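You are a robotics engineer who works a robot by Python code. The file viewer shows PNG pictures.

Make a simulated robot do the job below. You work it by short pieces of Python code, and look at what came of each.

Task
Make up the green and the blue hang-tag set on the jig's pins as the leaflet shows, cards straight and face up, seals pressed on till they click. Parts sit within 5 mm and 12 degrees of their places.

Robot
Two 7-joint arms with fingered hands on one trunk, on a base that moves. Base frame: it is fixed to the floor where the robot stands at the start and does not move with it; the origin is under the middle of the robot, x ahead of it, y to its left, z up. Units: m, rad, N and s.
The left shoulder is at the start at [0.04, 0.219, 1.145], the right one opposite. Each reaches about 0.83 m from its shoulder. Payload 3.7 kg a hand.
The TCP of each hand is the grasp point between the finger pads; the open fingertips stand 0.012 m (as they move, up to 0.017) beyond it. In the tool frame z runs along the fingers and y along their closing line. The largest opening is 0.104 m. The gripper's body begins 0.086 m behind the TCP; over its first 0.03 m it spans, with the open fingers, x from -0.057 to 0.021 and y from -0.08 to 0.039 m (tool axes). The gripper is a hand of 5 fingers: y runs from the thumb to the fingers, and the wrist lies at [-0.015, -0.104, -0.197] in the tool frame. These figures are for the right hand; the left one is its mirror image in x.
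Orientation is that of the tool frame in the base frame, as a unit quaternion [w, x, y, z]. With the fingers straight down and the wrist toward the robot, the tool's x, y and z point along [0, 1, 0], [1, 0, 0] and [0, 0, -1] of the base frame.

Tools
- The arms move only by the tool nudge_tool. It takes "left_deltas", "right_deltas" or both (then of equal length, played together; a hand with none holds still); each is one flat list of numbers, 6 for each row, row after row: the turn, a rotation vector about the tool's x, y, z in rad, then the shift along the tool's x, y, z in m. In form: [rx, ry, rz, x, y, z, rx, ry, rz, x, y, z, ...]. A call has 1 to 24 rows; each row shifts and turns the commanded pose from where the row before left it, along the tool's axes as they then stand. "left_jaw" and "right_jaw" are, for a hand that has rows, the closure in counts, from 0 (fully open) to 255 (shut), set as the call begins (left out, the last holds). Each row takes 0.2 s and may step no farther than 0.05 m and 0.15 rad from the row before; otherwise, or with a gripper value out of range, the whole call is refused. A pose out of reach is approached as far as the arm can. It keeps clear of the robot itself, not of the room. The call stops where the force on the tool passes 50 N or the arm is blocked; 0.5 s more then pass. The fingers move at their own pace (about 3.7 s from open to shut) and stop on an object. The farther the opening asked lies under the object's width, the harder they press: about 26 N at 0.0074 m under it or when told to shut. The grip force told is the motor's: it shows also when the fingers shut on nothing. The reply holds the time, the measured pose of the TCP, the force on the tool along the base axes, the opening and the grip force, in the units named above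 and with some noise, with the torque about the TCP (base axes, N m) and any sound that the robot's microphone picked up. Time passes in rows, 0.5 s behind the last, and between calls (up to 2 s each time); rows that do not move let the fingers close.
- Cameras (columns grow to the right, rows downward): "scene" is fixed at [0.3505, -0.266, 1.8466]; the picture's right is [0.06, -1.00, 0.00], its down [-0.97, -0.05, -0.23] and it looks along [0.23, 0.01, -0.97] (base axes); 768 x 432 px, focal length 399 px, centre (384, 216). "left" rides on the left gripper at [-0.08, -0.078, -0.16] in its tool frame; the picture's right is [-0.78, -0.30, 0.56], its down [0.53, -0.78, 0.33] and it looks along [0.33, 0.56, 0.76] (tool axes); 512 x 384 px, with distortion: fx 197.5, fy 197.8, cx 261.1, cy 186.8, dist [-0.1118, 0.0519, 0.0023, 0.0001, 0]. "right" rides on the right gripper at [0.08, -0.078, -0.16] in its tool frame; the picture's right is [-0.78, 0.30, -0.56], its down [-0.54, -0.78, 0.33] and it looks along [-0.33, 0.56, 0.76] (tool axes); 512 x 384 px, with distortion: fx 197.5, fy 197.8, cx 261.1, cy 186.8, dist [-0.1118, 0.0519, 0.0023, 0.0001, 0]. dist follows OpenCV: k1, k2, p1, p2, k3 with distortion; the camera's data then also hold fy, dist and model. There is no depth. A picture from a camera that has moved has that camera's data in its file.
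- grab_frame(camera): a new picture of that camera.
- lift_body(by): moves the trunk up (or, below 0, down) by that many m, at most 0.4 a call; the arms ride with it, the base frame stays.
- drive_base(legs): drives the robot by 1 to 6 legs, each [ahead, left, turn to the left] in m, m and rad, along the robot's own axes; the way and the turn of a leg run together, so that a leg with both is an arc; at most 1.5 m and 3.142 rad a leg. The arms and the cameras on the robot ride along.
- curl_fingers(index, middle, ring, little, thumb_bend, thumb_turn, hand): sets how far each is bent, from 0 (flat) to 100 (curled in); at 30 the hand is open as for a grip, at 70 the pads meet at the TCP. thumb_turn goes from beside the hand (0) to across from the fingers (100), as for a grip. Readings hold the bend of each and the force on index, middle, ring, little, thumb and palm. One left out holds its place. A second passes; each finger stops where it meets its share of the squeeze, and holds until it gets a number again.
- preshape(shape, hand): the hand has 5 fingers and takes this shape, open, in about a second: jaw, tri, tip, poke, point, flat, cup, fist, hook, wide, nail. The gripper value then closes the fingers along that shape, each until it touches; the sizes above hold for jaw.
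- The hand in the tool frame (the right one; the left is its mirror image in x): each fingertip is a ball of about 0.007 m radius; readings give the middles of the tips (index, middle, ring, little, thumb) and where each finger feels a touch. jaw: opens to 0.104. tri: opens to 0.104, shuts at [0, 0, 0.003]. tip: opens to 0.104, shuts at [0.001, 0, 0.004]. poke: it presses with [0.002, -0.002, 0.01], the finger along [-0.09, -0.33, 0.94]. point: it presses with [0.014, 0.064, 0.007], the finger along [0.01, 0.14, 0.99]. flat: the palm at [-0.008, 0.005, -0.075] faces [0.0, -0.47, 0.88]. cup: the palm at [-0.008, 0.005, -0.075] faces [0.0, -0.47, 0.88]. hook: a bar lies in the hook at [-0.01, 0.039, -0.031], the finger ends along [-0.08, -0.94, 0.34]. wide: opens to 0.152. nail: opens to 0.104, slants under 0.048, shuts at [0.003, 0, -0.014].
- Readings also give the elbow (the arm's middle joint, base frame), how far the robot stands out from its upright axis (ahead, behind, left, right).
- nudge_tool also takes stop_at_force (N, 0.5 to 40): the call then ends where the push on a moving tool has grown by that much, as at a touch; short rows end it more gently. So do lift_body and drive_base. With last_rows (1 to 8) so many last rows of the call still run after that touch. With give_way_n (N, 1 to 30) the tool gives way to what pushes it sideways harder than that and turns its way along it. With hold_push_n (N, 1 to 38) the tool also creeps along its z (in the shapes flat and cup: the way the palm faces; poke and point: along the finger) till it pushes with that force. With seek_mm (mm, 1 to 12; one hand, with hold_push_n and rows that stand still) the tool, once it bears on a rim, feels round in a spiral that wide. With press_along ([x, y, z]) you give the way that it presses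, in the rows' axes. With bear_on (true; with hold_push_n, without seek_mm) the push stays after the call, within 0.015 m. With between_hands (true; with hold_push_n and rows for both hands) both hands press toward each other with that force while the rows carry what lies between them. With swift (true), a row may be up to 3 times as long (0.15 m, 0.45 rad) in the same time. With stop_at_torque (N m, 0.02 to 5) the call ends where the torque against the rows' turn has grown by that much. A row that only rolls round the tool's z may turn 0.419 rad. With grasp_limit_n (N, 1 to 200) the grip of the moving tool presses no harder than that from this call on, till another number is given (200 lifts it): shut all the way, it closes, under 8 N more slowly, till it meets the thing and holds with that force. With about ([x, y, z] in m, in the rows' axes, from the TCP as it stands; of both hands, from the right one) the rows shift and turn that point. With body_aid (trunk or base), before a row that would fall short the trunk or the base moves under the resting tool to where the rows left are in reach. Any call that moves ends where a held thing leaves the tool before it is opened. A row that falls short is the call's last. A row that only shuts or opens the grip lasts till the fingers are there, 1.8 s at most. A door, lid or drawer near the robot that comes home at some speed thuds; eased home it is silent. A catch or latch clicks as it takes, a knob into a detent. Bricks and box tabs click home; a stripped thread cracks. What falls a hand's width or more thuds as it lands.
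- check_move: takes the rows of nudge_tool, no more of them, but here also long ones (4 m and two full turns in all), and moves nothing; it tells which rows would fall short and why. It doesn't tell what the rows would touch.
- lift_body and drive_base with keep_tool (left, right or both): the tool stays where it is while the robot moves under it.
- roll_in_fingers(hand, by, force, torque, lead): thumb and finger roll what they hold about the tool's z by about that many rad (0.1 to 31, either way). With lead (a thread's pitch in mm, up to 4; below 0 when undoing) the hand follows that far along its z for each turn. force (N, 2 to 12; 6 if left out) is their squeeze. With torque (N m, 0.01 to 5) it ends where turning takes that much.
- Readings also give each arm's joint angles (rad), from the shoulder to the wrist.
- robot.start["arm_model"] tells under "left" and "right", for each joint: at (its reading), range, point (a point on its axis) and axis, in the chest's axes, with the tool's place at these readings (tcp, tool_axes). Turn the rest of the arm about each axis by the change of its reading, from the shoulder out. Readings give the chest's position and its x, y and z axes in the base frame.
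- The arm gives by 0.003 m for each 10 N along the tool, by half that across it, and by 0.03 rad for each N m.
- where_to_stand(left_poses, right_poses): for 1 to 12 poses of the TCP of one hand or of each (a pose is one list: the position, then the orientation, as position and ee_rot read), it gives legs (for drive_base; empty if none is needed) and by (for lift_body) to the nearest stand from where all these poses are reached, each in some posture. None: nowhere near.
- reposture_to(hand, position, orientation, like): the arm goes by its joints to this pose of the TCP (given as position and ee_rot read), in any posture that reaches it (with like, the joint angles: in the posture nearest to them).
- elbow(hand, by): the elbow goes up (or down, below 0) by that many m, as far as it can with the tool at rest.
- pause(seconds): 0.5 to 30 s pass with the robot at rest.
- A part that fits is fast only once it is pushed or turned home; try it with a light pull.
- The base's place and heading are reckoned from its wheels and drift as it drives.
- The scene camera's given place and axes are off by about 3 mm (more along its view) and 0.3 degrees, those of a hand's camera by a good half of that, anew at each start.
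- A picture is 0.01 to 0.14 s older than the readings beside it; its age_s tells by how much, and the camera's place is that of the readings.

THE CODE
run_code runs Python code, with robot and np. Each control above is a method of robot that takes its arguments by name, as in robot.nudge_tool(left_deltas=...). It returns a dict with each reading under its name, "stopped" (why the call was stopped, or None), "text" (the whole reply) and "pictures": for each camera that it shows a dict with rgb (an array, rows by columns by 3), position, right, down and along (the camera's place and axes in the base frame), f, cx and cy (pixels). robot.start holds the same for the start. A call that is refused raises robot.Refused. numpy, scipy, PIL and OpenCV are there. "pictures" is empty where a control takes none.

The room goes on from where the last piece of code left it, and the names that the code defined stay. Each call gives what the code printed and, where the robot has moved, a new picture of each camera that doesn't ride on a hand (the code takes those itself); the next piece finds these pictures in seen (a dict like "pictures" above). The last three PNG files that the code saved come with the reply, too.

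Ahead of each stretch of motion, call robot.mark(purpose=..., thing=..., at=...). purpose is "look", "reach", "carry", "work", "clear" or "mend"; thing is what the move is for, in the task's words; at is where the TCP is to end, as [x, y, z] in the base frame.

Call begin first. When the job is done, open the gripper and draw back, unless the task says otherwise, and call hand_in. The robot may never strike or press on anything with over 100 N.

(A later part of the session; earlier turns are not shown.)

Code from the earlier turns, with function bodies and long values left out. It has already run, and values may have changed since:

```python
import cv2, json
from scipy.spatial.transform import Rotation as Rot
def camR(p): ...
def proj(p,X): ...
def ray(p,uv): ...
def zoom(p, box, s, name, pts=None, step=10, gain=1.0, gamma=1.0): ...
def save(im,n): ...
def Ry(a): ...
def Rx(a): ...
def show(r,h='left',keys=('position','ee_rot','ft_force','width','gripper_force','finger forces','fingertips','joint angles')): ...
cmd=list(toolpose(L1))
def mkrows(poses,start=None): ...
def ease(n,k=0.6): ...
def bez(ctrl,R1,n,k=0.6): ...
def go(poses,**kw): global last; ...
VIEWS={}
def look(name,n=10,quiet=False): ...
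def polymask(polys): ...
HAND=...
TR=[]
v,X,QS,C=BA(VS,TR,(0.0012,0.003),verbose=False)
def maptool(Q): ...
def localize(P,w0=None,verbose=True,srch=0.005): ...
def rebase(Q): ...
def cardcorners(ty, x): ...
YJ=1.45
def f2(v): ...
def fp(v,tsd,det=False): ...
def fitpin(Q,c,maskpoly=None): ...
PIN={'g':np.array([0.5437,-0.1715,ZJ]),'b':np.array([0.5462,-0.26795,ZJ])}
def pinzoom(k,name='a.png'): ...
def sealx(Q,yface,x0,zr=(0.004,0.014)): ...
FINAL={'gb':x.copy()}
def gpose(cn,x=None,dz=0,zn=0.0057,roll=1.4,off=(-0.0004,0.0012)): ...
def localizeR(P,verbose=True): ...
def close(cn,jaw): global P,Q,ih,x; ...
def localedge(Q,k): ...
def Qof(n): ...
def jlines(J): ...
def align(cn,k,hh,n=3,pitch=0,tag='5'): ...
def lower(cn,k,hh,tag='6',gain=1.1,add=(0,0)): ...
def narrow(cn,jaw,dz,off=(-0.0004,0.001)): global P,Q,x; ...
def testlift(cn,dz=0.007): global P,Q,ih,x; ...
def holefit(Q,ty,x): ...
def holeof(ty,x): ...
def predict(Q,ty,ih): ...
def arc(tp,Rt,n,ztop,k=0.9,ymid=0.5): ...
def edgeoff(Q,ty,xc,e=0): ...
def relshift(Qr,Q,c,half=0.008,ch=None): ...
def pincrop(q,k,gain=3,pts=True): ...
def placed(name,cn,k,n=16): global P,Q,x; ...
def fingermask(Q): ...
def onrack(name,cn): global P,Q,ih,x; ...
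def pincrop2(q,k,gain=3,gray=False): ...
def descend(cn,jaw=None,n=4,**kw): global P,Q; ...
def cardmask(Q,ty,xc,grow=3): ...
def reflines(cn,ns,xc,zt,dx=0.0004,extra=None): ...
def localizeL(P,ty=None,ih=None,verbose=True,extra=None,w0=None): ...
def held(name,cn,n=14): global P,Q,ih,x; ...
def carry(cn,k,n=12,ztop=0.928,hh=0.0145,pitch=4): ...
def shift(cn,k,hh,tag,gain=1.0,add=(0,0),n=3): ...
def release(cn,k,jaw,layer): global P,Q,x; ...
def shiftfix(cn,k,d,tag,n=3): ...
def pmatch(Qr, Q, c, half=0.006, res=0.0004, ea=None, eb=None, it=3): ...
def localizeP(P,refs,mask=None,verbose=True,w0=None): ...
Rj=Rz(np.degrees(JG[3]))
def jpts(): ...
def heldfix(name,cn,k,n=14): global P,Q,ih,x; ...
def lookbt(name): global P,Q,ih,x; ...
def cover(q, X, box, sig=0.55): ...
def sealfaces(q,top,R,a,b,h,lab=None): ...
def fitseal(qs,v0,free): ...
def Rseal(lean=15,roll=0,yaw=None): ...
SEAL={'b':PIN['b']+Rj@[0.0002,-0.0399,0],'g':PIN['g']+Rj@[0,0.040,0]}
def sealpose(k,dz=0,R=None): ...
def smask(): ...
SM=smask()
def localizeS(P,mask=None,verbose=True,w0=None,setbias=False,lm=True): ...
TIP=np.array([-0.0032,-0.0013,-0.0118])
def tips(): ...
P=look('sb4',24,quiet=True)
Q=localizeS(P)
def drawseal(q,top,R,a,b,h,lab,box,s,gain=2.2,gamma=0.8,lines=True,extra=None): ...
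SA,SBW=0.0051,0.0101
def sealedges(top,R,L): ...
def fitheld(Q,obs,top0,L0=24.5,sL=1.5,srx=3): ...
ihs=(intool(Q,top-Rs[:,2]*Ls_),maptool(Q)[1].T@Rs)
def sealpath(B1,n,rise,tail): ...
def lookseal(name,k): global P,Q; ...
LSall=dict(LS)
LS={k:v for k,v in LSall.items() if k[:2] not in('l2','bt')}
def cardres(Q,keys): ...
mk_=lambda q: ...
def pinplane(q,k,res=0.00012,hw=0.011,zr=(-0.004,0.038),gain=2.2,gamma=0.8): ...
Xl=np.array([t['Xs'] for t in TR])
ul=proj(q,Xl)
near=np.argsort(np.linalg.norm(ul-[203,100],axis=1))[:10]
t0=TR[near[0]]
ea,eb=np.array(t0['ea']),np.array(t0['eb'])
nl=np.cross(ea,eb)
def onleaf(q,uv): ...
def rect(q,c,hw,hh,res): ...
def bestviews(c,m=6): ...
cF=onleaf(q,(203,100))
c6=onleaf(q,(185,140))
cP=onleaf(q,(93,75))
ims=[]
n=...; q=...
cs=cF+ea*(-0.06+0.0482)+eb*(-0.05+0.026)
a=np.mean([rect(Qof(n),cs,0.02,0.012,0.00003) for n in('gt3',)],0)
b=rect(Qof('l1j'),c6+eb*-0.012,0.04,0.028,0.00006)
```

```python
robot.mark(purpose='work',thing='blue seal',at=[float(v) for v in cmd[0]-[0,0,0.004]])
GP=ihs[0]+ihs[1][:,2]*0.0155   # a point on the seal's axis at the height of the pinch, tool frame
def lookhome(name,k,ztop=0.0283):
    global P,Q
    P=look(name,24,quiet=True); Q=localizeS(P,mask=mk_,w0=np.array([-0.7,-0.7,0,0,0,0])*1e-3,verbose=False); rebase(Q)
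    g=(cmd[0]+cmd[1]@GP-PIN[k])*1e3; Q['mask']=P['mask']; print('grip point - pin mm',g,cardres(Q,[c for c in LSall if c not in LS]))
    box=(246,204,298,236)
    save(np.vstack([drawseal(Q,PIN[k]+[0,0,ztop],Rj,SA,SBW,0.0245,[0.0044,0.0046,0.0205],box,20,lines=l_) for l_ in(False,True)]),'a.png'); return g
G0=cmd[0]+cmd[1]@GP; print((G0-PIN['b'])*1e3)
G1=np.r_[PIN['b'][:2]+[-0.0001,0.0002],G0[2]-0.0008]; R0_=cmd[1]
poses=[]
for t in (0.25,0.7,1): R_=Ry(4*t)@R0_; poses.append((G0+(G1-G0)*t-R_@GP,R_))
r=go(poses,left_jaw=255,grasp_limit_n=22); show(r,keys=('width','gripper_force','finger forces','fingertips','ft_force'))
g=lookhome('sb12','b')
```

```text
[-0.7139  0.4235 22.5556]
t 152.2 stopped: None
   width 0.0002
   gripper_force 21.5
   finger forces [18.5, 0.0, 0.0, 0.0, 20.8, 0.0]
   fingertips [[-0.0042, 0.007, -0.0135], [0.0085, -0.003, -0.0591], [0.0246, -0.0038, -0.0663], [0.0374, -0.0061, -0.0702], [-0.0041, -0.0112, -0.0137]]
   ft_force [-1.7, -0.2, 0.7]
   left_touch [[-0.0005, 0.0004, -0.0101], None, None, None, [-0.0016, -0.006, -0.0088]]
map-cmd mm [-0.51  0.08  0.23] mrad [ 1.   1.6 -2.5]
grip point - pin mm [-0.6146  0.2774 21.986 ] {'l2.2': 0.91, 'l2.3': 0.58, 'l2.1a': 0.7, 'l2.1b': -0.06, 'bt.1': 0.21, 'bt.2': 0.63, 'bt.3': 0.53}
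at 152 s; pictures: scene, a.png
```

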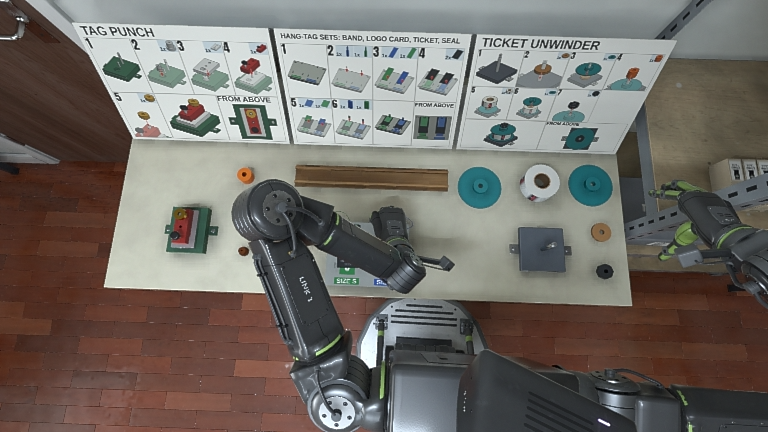

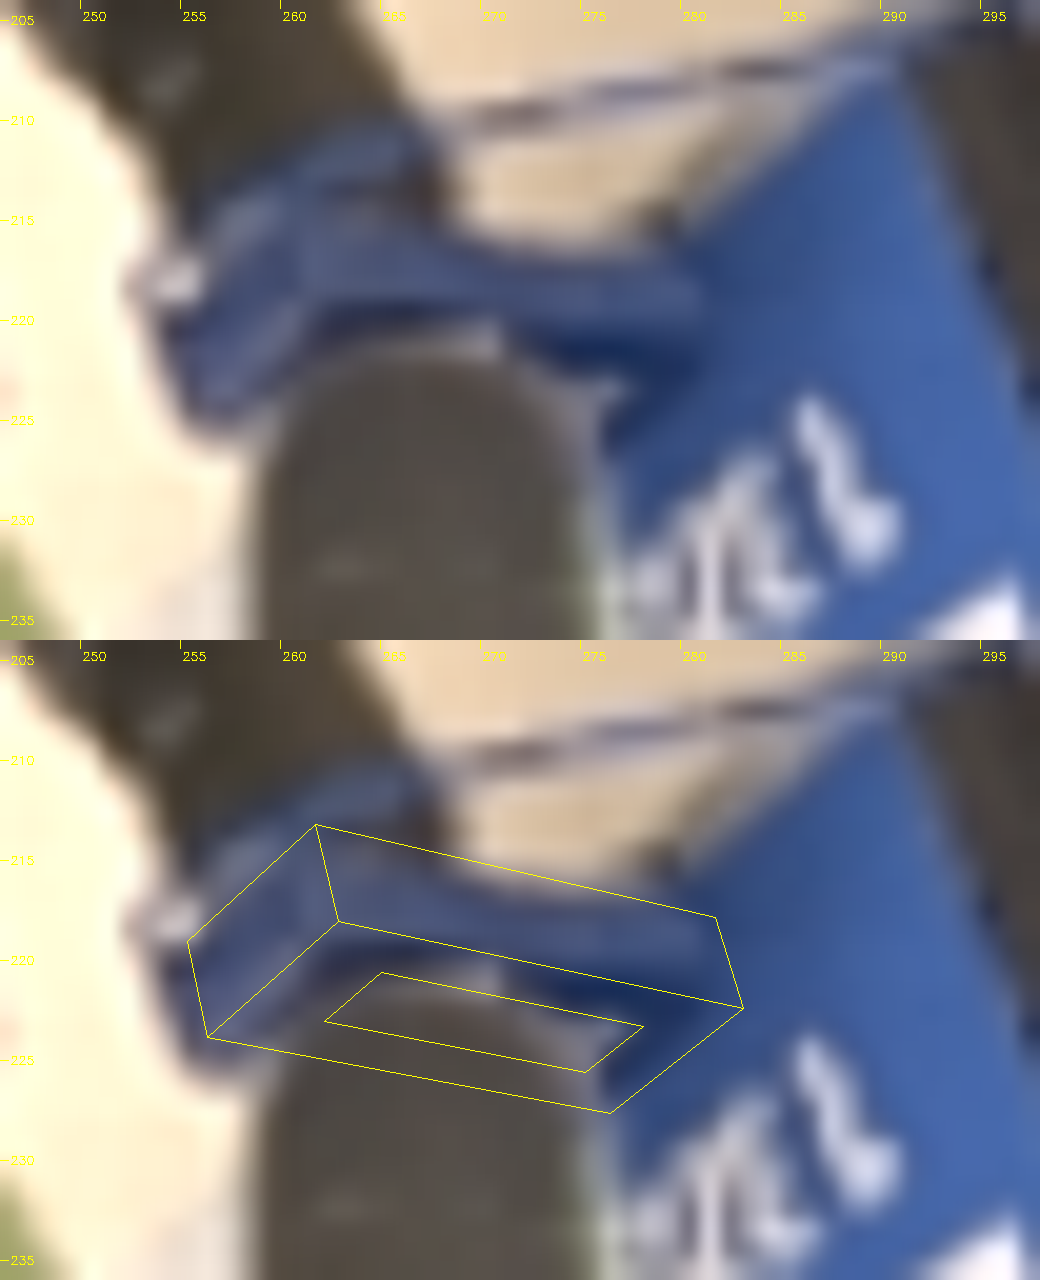

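```python
def rollgrip(deg,d,n=3,rx=0,**kw):
    G0=cmd[0]+cmd[1]@GP; R0_=cmd[1]; poses=[]
    for t in ease(n,0.6): R_=Rx(rx*t)@Ry(deg*t)@R0_; poses.append((G0+np.array(d)*1e-3*t-R_@GP,R_))
    r=go(poses,**kw); show(r,keys=('width','finger forces','fingertips','ft_force'))
rollgrip(5.5,[1.2,-0.1,-0.6])
g=lookhome('sb13','b')
```

```text
t 153.1 stopped: None
   width 0.0002
   finger forces [18.4, 0.0, 0.1, 0.1, 20.9, 0.0]
   fingertips [[-0.0042, 0.007, -0.0135], [0.0085, -0.003, -0.0591], [0.0246, -0.0038, -0.0663], [0.0374, -0.0061, -0.0702], [-0.0041, -0.0112, -0.0137]]
   ft_force [-3.0, 1.4, 1.8]
   left_touch [[-0.0013, -0.0001, -0.0101], None, None, None, [-0.002, -0.0059, -0.0092]]
   heard snap
map-cmd mm [ 0.63 -0.05 -0.17] mrad [ -1.4 -10.5  -1. ]
grip point - pin mm [ 1.1168  0.1448 21.2048] {'l2.2': 0.63, 'l2.3': 0.61, 'l2.1a': 0.75, 'l2.1b': -0.06, 'bt.1': 0.29, 'bt.2': 0.56, 'bt.3': 0.6}
at 153 s; pictures: scene, a.png
```

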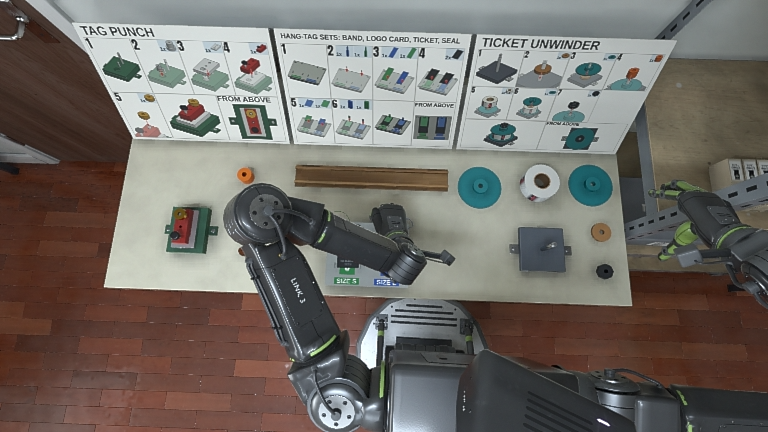

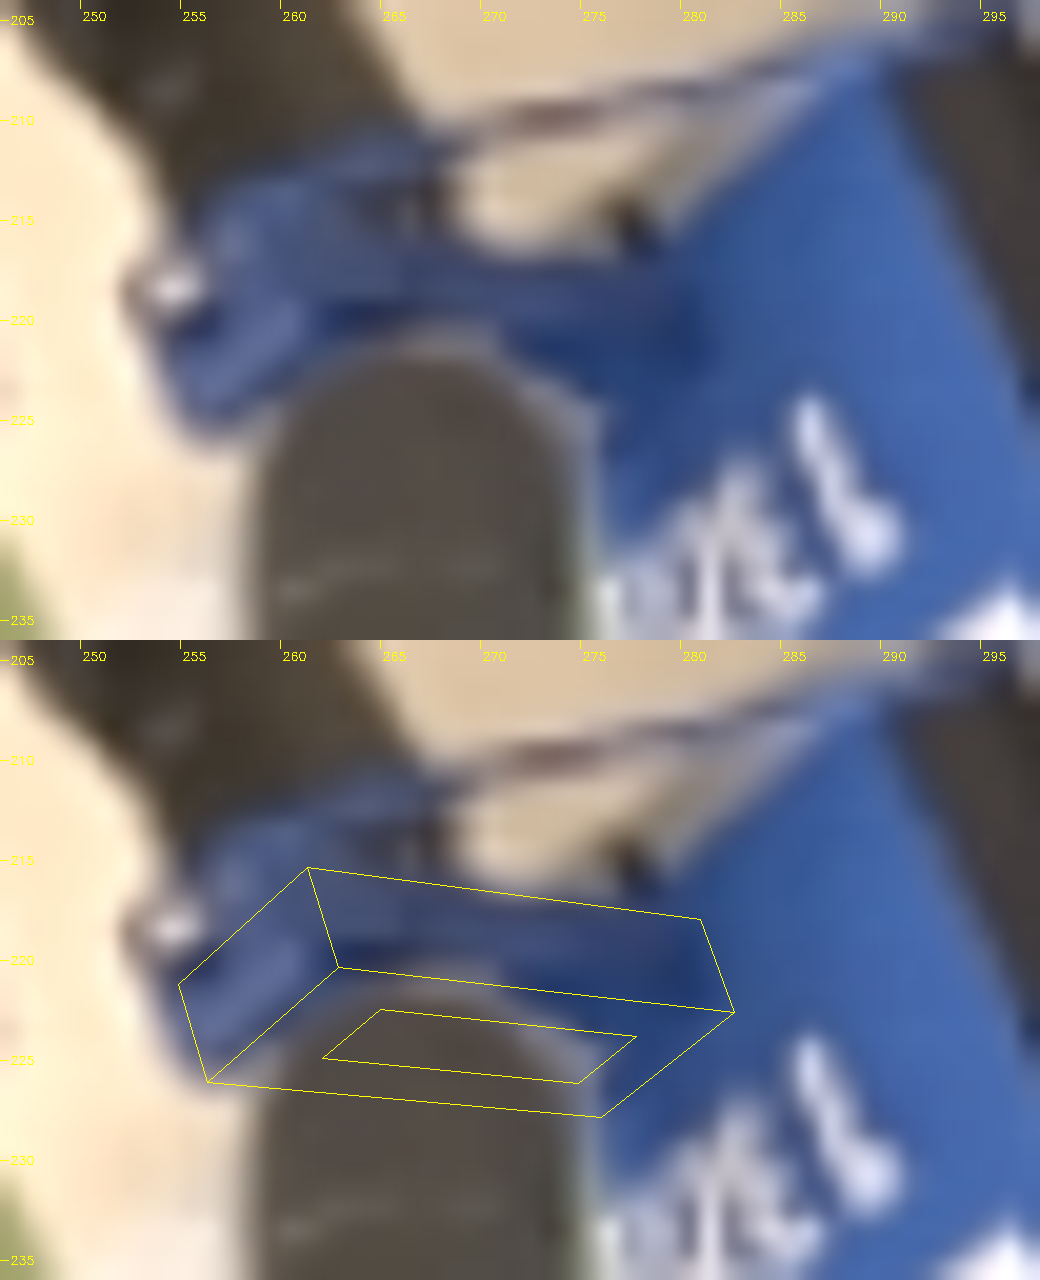

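```python
p0=cmd[0].copy()
r=go([(p0+[-0.0007*min(1,z/3),0.0003*min(1,z/3),-z*1e-3],cmd[1]) for z in (1.5,3.5,5.5,7.5,9,10)],stop_at_force=23); show(r,keys=('position','width','finger forces','fingertips','ft_force','moment'))
g=lookhome('sb14','b')
```

```text
t 154.6 stopped: None
   position [0.5483, -0.2613, 0.8864]
   width 0.0025
   finger forces [23.2, 0.1, 0.0, 0.0, 25.2, 0.0]
   fingertips [[-0.0038, 0.0057, -0.0144], [0.0085, -0.003, -0.0591], [0.0246, -0.0038, -0.0663], [0.0374, -0.0061, -0.0702], [-0.0028, -0.0109, -0.0152]]
   ft_force [-2.6, 3.3, 20.1]
   moment [-0.1, 0.04, 0.03]
   left_touch [[-0.0013, 0.001, -0.0092], None, None, None, [-0.0002, -0.0052, -0.0086]]
map-cmd mm [ 0.53 -0.56  7.96] mrad [-2.6 -0.3 -0.4]
grip point - pin mm [ 0.9436 -0.0961 19.1824] {'l2.2': 0.79, 'l2.3': 0.73, 'l2.1a': 0.76, 'l2.1b': -0.02, 'bt.1': 0.28, 'bt.2': 0.64, 'bt.3': 0.66}
at 155 s; pictures: scene, a.png
```

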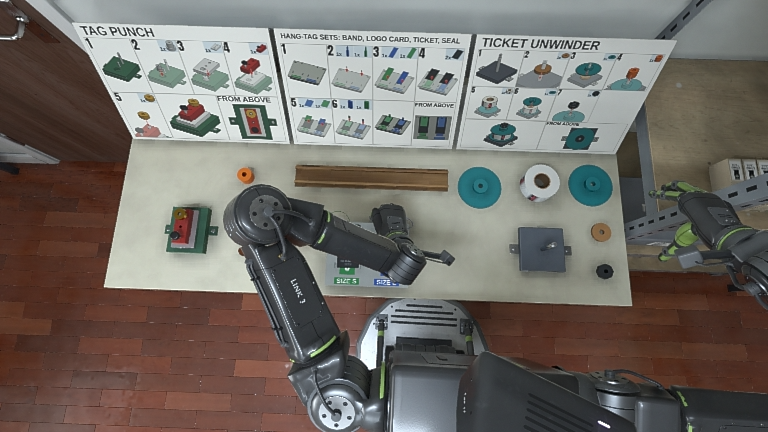

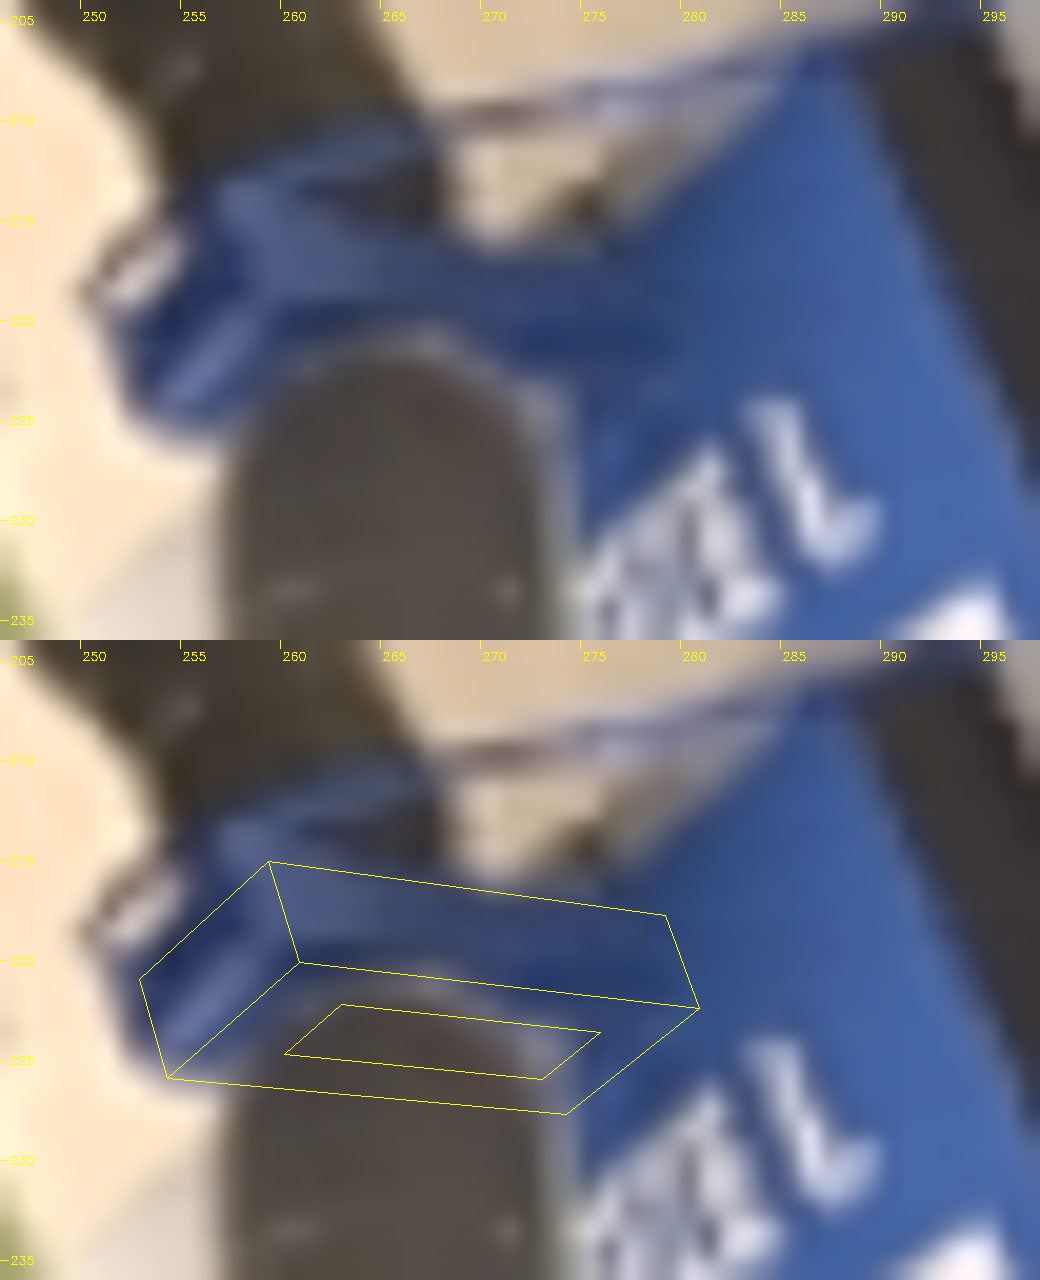

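```python
p0=cmd[0].copy()
r=go([(p0+[-0.0004*min(1,z/3),0.0006*min(1,z/3),-z*1e-3],cmd[1]) for z in (1.5,3,4.5,5.5)],stop_at_force=13); show(r,keys=('position','width','finger forces','fingertips','ft_force','moment'))
g=lookhome('sb15','b')
```

```text
t 155.6 stopped: None
   position [0.5481, -0.2605, 0.8841]
   width 0.0035
   finger forces [24.0, 0.0, 0.0, 0.1, 29.8, 0.0]
   fingertips [[-0.0038, 0.0057, -0.0144], [0.0085, -0.003, -0.0591], [0.0246, -0.0038, -0.0663], [0.0374, -0.0061, -0.0702], [-0.0022, -0.0107, -0.0157]]
   ft_force [-3.7, 3.6, 24.5]
   moment [-0.12, 0.0, 0.04]
   left_touch [[-0.0012, 0.0014, -0.0082], None, None, None, [-0.0002, -0.0049, -0.0098]]
map-cmd mm [-0.03 -0.9   2.43] mrad [-1.8 -2.2  1.1]
grip point - pin mm [ 0.5021 -0.3838 16.1158] {'l2.2': 0.79, 'l2.3': 0.67, 'l2.1a': 0.74, 'l2.1b': -0.04, 'bt.1': 0.25, 'bt.2': 0.65, 'bt.3': 0.63}
at 156 s; pictures: scene, a.png
```

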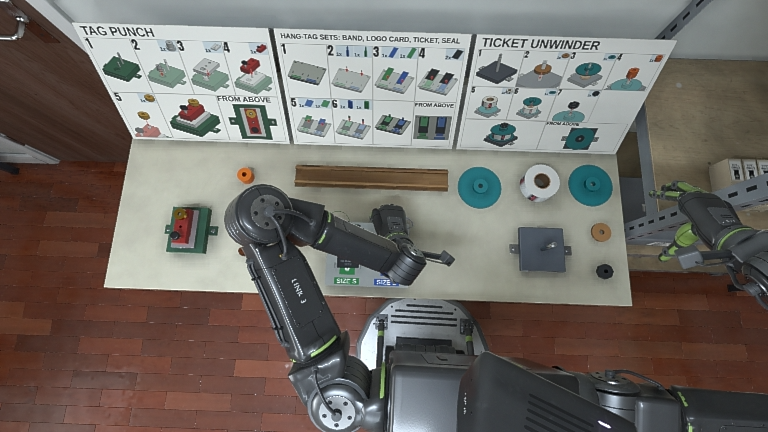

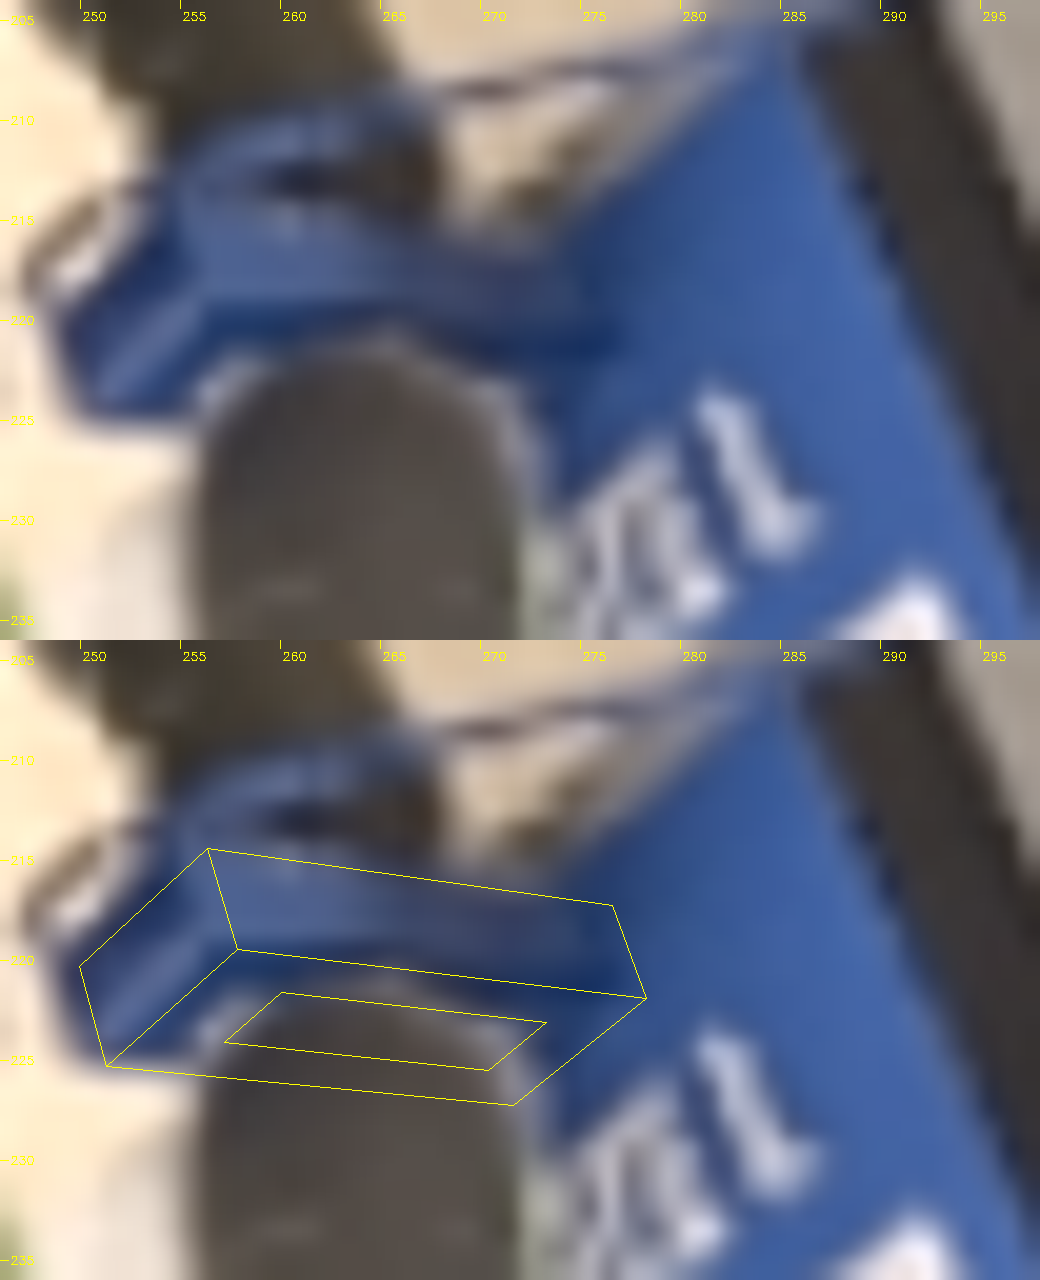

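```python
p0=cmd[0].copy()
robot.mark(purpose='clear',thing='blue seal',at=[float(v) for v in cmd[0]+[0,0,0.003]])
r=go([(p0+[-0.0005*z/8,0,z*1e-3],cmd[1]) for z in (3,6,8)]); show(r,keys=('position','width','finger forces','ft_force'))
if 'heard' not in r and r['left_ft_force'][2]>1:
    p0=cmd[0].copy(); up=max(0.5,(r['left_ft_force'][2]-1.5)/2.3)
    r=go([(p0+[0,0,z*1e-3],cmd[1]) for z in (up*0.5,up,up+1,up+3)],left_jaw=206); show(r,keys=('position','width','finger forces','fingertips','ft_force'))
g=lookhome('sb16','b')
```

```text
t 156.6 stopped: None
   position [0.5479, -0.2621, 0.8844]
   width 0.0018
   finger forces [22.2, 0.1, 0.0, 0.1, 26.9, 0.0]
   ft_force [-0.5, -1.1, 7.5]
   left_touch [[-0.0011, 0.001, -0.0082], None, None, None, [0.0003, -0.0058, -0.0085]]
t 157.9 stopped: None
   position [0.5479, -0.2612, 0.8861]
   width 0.0207
   finger forces [0.0, 0.1, 0.0, 0.0, 0.0, 0.0]
   fingertips [[-0.0028, 0.019, -0.0134], [0.0088, -0.0033, -0.0485], [0.0251, -0.0078, -0.0574], [0.0356, -0.009, -0.0632], [-0.0029, -0.0182, -0.0137]]
   ft_force [0.6, 0.9, 0.1]
map-cmd mm [  0.25   1.2  -10.98] mrad [ 4.  11.9 -1.5]
grip point - pin mm [ 0.342   0.7832 18.7484] {'l2.2': 0.64, 'l2.3': 0.63, 'l2.1a': 0.74, 'l2.1b': -0.04, 'bt.1': 0.25, 'bt.2': 0.57, 'bt.3': 0.52}
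at 158 s; pictures: scene, a.png
```

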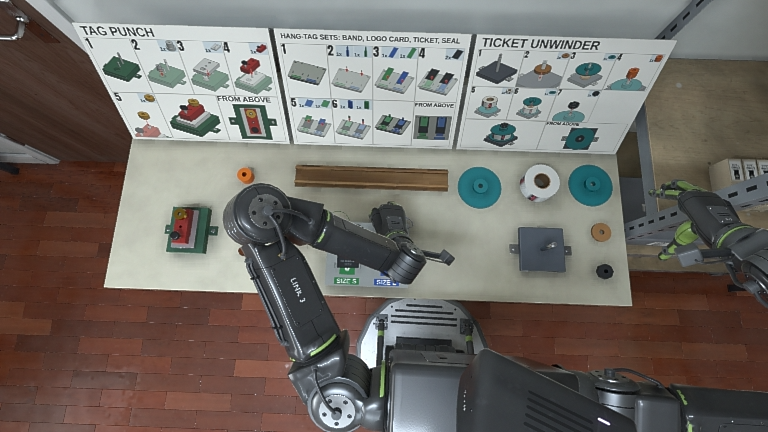

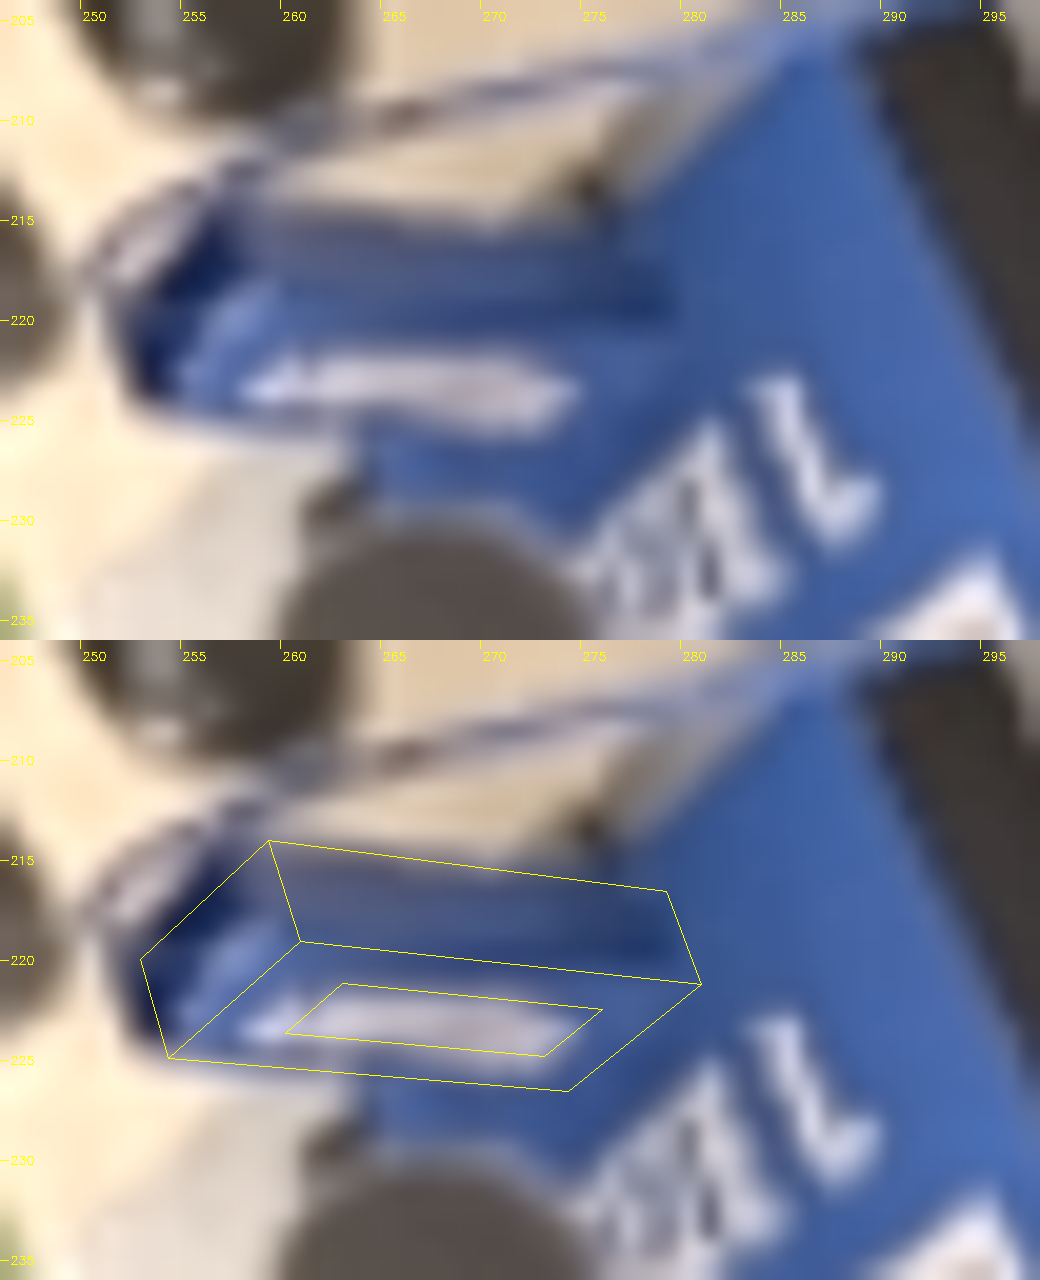

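```python
for by in (0.05,0.06,0.07):
  for roll in (7,11):
    R=Rseal(15,roll); dz=np.array([0,0,-by]); f_=lambda c,z:(c+[0,0,z]+dz-R@TIP,R)
    ps=[f_(SEAL['g'],0.04),f_(SEAL['g'],0.0145),f_(SEAL['g'],0.040),f_(PIN['g'],0.040),f_(PIN['g'],0.015)]
    print(by,roll,robot.check_move(left_deltas=mkrows(ps))['text'].split('\n')[0])
print(np.degrees(Rot.from_matrix(cmd[1]@Rseal(15,0).T).as_rotvec()),np.degrees(Rot.from_matrix(Rseal(15,7)@Rseal(15,0).T).as_rotvec()))
```

```text
0.05 7 left hand would fall short: row 2 (row 2: joint 5 at its end (1 is at the shoulder); short by 0.01 m and 0.017 rad; another posture of the arm reaches the last pose; with body_aid the robot looks for a place from which the rows are in reach)
0.05 11 left hand would fall short: row 1, 2, 3, 5 (row 1: joint 4, 5 at its end (1 is at the shoulder); short by 0.024 m and 0.035 rad; another posture of the arm reaches the last pose; with body_aid the robot looks for a place from which the rows are in reach)
0.06 7 left hand would fall short: row 2 (row 2: joint 3, 5 at its end (1 is at the shoulder); short by 0.019 m and 0.017 rad; another posture of the arm reaches the last pose; with body_aid the robot looks for a place from which the rows are in reach)
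0.06 11 left hand would fall short: row 1, 2, 3, 4, 5 (row 1: joint 3, 4, 5 at its end (1 is at the shoulder); short by 0.025 m and 0.035 rad; another posture of the arm reaches the last pose; with body_aid the robot looks for a place from which the rows are in reach)
0.07 7 left hand would fall short: row 1, 2 (row 1: joint 3, 5 at its end (1 is at the shoulder); short by 0.007 m and 0.017 rad; another posture of the arm reaches the last pose; with body_aid the robot looks for a place from which the rows are in reach)
0.07 11 left hand would fall short: row 1, 2, 3, 4, 5 (row 1: joint 3, 4, 5 at its end (1 is at the shoulder); short by 0.032 m and 0.035 rad; another posture of the arm reaches the last pose; with body_aid the robot looks for a place from which the rows are in reach)
[ 1.8636 -1.6282 -0.0171] [ 0.1771 -6.9978  0.    ]
at 158 s; pictures: scene
```

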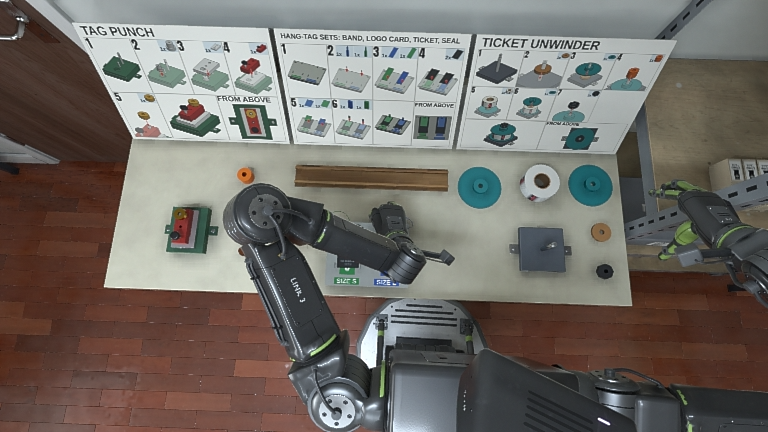

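```python
robot.mark(purpose='clear',thing='blue seal',at=[float(v) for v in cmd[0]+[0,0,0.032]])
r=go(bez([cmd[0]+[0,0,0.032]],cmd[1],4,k=0.7)); show(r,keys=('width','finger forces'))
g=lookhome('sb17','b')
assert not r['stopped'] and 'heard' not in r
robot.mark(purpose='reach',thing='green seal',at=[float(v) for v in sealpose('g')[0]])
last=r=robot.drive_base(legs=[[-0.028,0.132,0]]); show(r,keys=('position','ft_force')); print(r.get('robot x, y, heading'))
P=look('sg0',16,quiet=True); P['hmask']=SM; Q=localize(P,srch=0.012)
save(zoom(P,(0,0,512,384),2.4,None,gain=1.3,step=50,pts=proj(Q,np.vstack([cardcorners('logo',FINAL['l1']),cardcorners('logo',FINAL['l2']),[SEAL['g'],SEAL['b']]]))),'b.png')
```

```text
t 159.1 stopped: None
   width 0.0199
   finger forces [0.0, 0.1, 0.1, 0.1, 0.0, 0.0]
map-cmd mm [-0.51  0.05 -1.31] mrad [-0.6 -0.5 -1.6]
grip point - pin mm [-0.1798  0.8459 49.4436] {'l2.2': 0.63, 'l2.3': 0.85, 'l2.1a': 0.88, 'l2.1b': 0.14, 'bt.1': 0.32, 'bt.2': 0.42, 'bt.3': 0.7}
t 161.0 stopped: None
   position [0.5173, -0.1265, 0.9177]
   ft_force [-0.2, 0.0, 0.4]
[0.1424, -0.2938, 0.004]
landmarks 36 med px 0.18 w [ 0.17 -0.44  1.28 -1.55  1.65 -1.62] sd [0.46 0.48 0.66 0.67 1.61 1.2 ]
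at 161 s; pictures: scene, a.png, b.png
```

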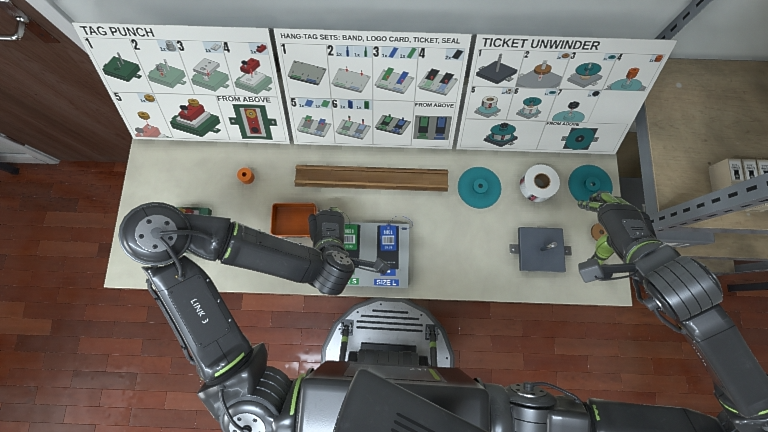

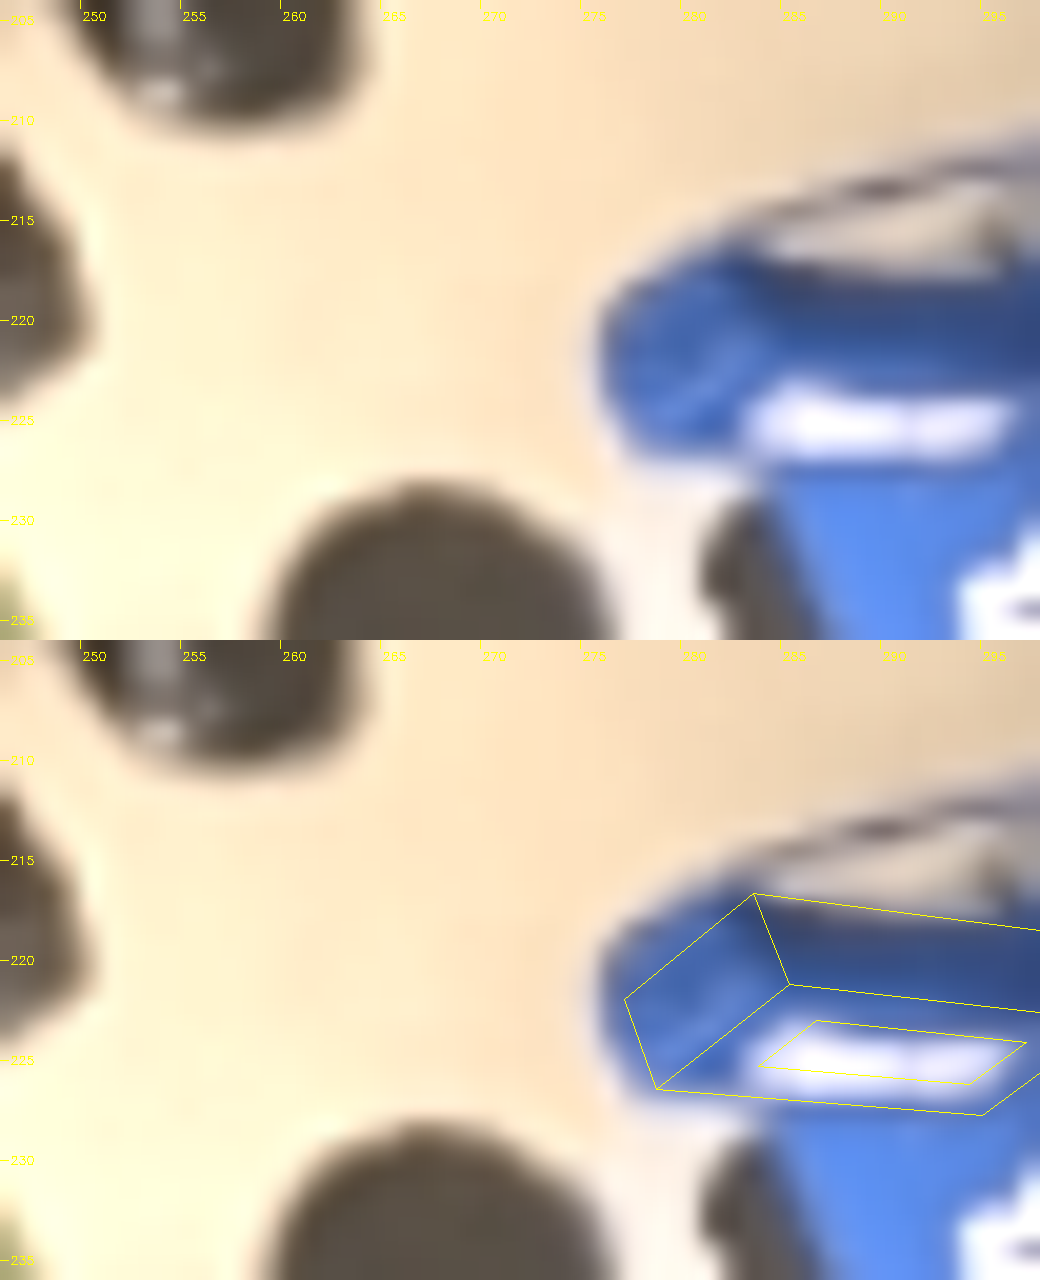

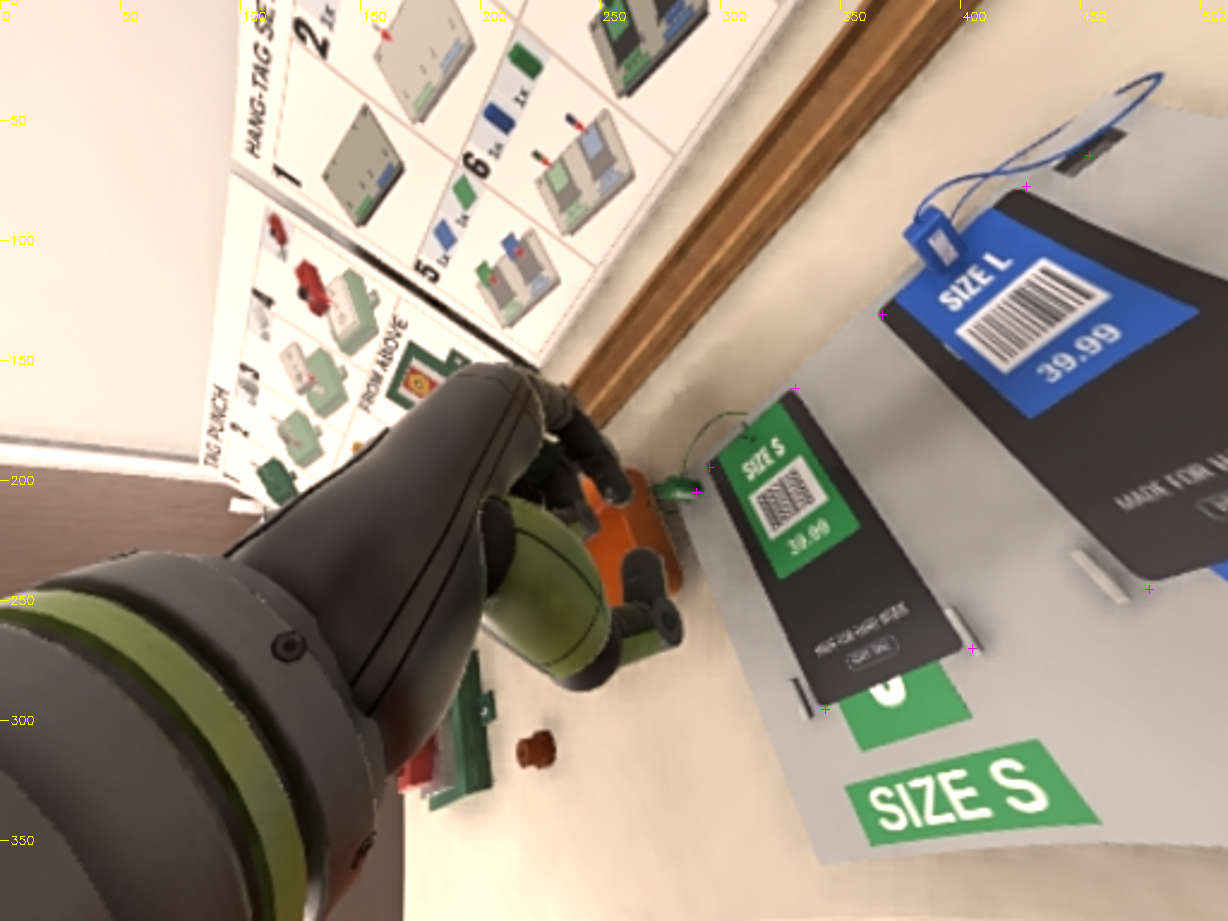

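```python
FINAL['l2']=FINAL['l2']+[0.00065,0.00042,0,0,0,np.radians(0.33)]
FINAL['bt']=FINAL['bt']+[0.0005,0.0005,0,0,0,0]
def mklines():
    L={}
    for cn,ty,z in(('l1','logo',0.8778),('l2','logo',0.8778),('gt','tick',0.8786),('bt','tick',0.8786)):
        xc=FINAL[cn].copy(); xc[2]=z; xc[3:5]=0
        if ty=='logo': xc[0]+=0.0004
        Cc=cardcorners(ty,xc)
        for e in(1,2,3): L[cn+'.%d'%e]=(Cc[e],Cc[(e+1)%4])
        if ty=='logo':
            A,B=L.pop(cn+'.1'); L[cn+'.1a']=(A,A+(B-A)*0.45); L[cn+'.1b']=(A+(B-A)*0.45,B)
    for k in('jfar_b','jfar_g','jfar_m'): L[k]=LSall[k]
    return L
LSall=mklines(); LS={k:v for k,v in LSall.items() if k[:2]!='gt'}; LB={}
Q=localizeS(P,w0=P['w']); rebase(Q); Q['mask']=P['mask']; print(cardres(Q,list(LSall)))
u=proj(Q,PIN['b']+[0,0,0.016])[0].astype(int); u2=proj(Q,SEAL['g']+[0,0,0.01])[0].astype(int); u3=proj(Q,PIN['g']+[0,0,0.005])[0].astype(int)
save(np.hstack([drawseal(Q,PIN['b']+[0,0,0.0297],Rj,SA,SBW,0.0245,[0.0044,0.0046,0.0205],(u[0]-20,u[1]-20,u[0]+20,u[1]+20),16,gain=1.3,gamma=1),
 drawseal(Q,SEAL['g']+[0,0,0.0197],Rj,SA,SBW,0.0197,[0.0044,0.0046,0.0195],(u2[0]-16,u2[1]-20,u2[0]+16,u2[1]+20),16,gain=1.5,gamma=1),
 zoom(Q,(u3[0]-8,u3[1]-10,u3[0]+8,u3[1]+10),32,None,gain=1.8,step=5,pts=proj(Q,[PIN['g']+[0,0,z] for z in(0.0023,0.0113)]))]),'a.png')
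for roll in (7,11):
    R=Rseal(15,roll); f_=lambda c,z:(c+[0,0,z]-R@TIP,R)
    print(roll,robot.check_move(left_deltas=mkrows([f_(SEAL['g'],0.04),f_(SEAL['g'],0.0145),f_(SEAL['g'],0.040),f_(PIN['g'],0.040),f_(PIN['g'],0.012)]))['text'].split('\n')[0])
```

```text
w [-0.15 -0.6  -0.16 -1.39 -1.89 -1.38] sd [0.16 0.23 0.26 1.05 0.87 0.49] lm 36 0.15 [('l1.2', 66, 0.17), ('l1.3', 112, -0.36), ('l1.1a', 47, 0.1), ('l1.1b', 83, 0.2), ('l2.2', 60, 0.08), ('l2.3', 159, -0.05), ('l2.1a', 75, 0.15), ('l2.1b', 33, -0.13), ('bt.1', 99, -0.34), ('bt.2', 84, 0.17), ('bt.3', 65, 0.21), ('jfar_b', 33, 0.09), ('jfar_g', 19, 0.27), ('jfar_m', 68, 0.31)]
map-cmd mm [-28.88 133.23  -0.2 ] mrad [0.  0.3 0.7]
{'l1.2': 0.15, 'l1.3': 0.43, 'l1.1a': 0.11, 'l1.1b': 0.17, 'l2.2': 0.07, 'l2.3': 0.09, 'l2.1a': 0.16, 'l2.1b': -0.12, 'gt.1': -0.28, 'gt.2': 0.15, 'gt.3': -0.09, 'bt.1': -0.34, 'bt.2': 0.14, 'bt.3': -0.19, 'jfar_g': -5.41, 'jfar_m': -0.28}
7 every row is in reach
11 every row is in reach
at 161 s; pictures: scene, a.png
```

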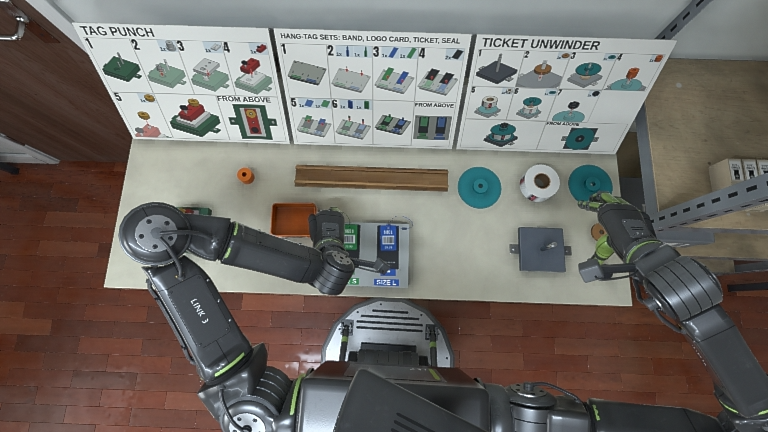

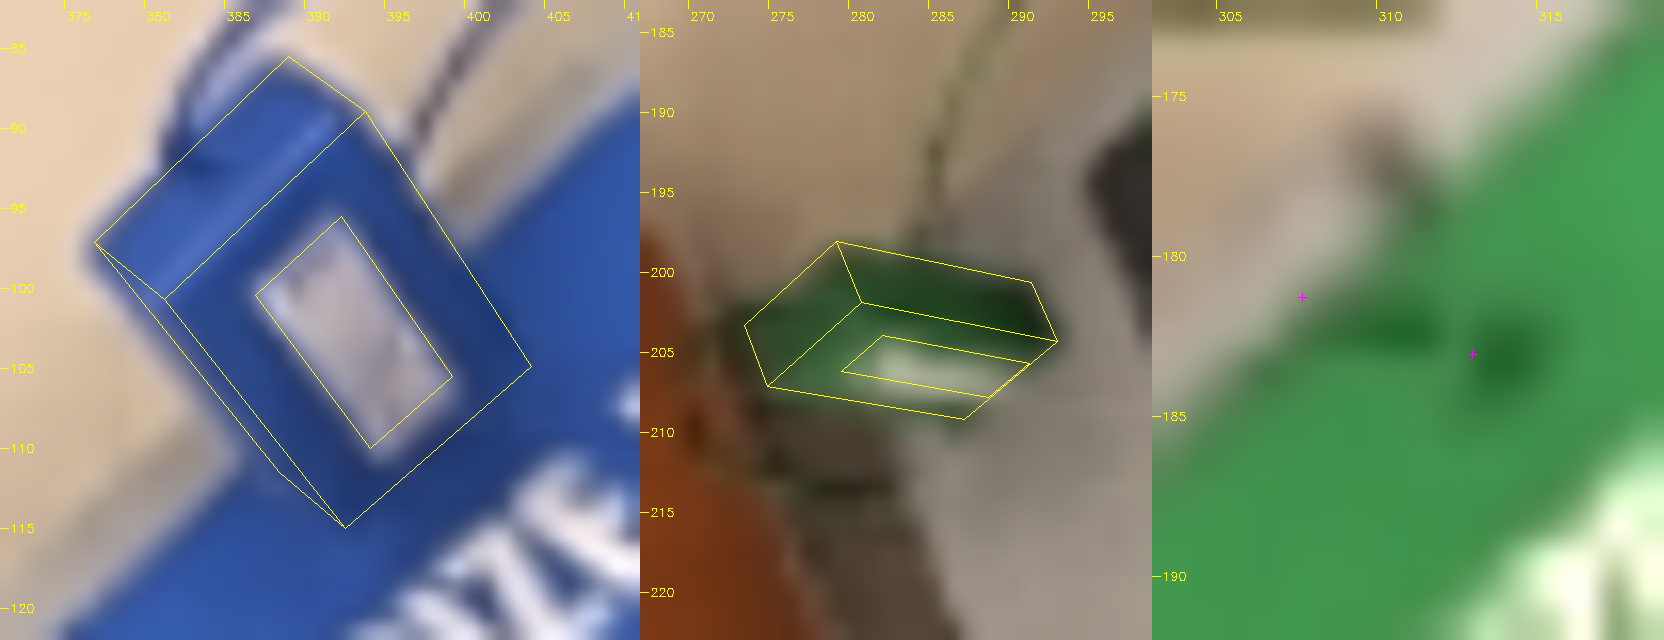

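```python
Q=localizeS(P,w0=P['w'],setbias=True,verbose=False); WC=P['w'].copy()
tp,Rt=sealpose('g',0.0003,Rseal(15,7,YJ+1))
poses=bez([[tp[0]-0.004,tp[1],cmd[0][2]],[tp[0],tp[1],tp[2]+0.024],tp+[0,0,0.003]],Rt,9,k=0.5)+[(tp,Rt)]
for p_,R_ in poses: print('index',np.round((p_+R_@(TIP+[0,0.0145,0])-SEAL['g'])*1e3),'thumb',np.round((p_+R_@(TIP-[0,0.0145,0])-SEAL['g'])*1e3))
```

```text
index [-7. -2. 51.] thumb [-36.  -2.  50.]
index [-3. -1. 51.] thumb [-32.  -2.  49.]
index [ 3. -1. 49.] thumb [-26.  -1.  47.]
index [ 8. -0. 46.] thumb [-21.  -1.  44.]
index [12.  0. 40.] thumb [-17.  -1.  38.]
index [14.  0. 34.] thumb [-15.  -1.  31.]
index [14.  1. 28.] thumb [-15.  -1.  25.]
index [14.  1. 23.] thumb [-14.  -1.  20.]
index [14.  1. 20.] thumb [-14.  -1.  16.]
index [14.  1. 17.] thumb [-14.  -1.  13.]
at 161 s; pictures: none, as the robot has not moved
```

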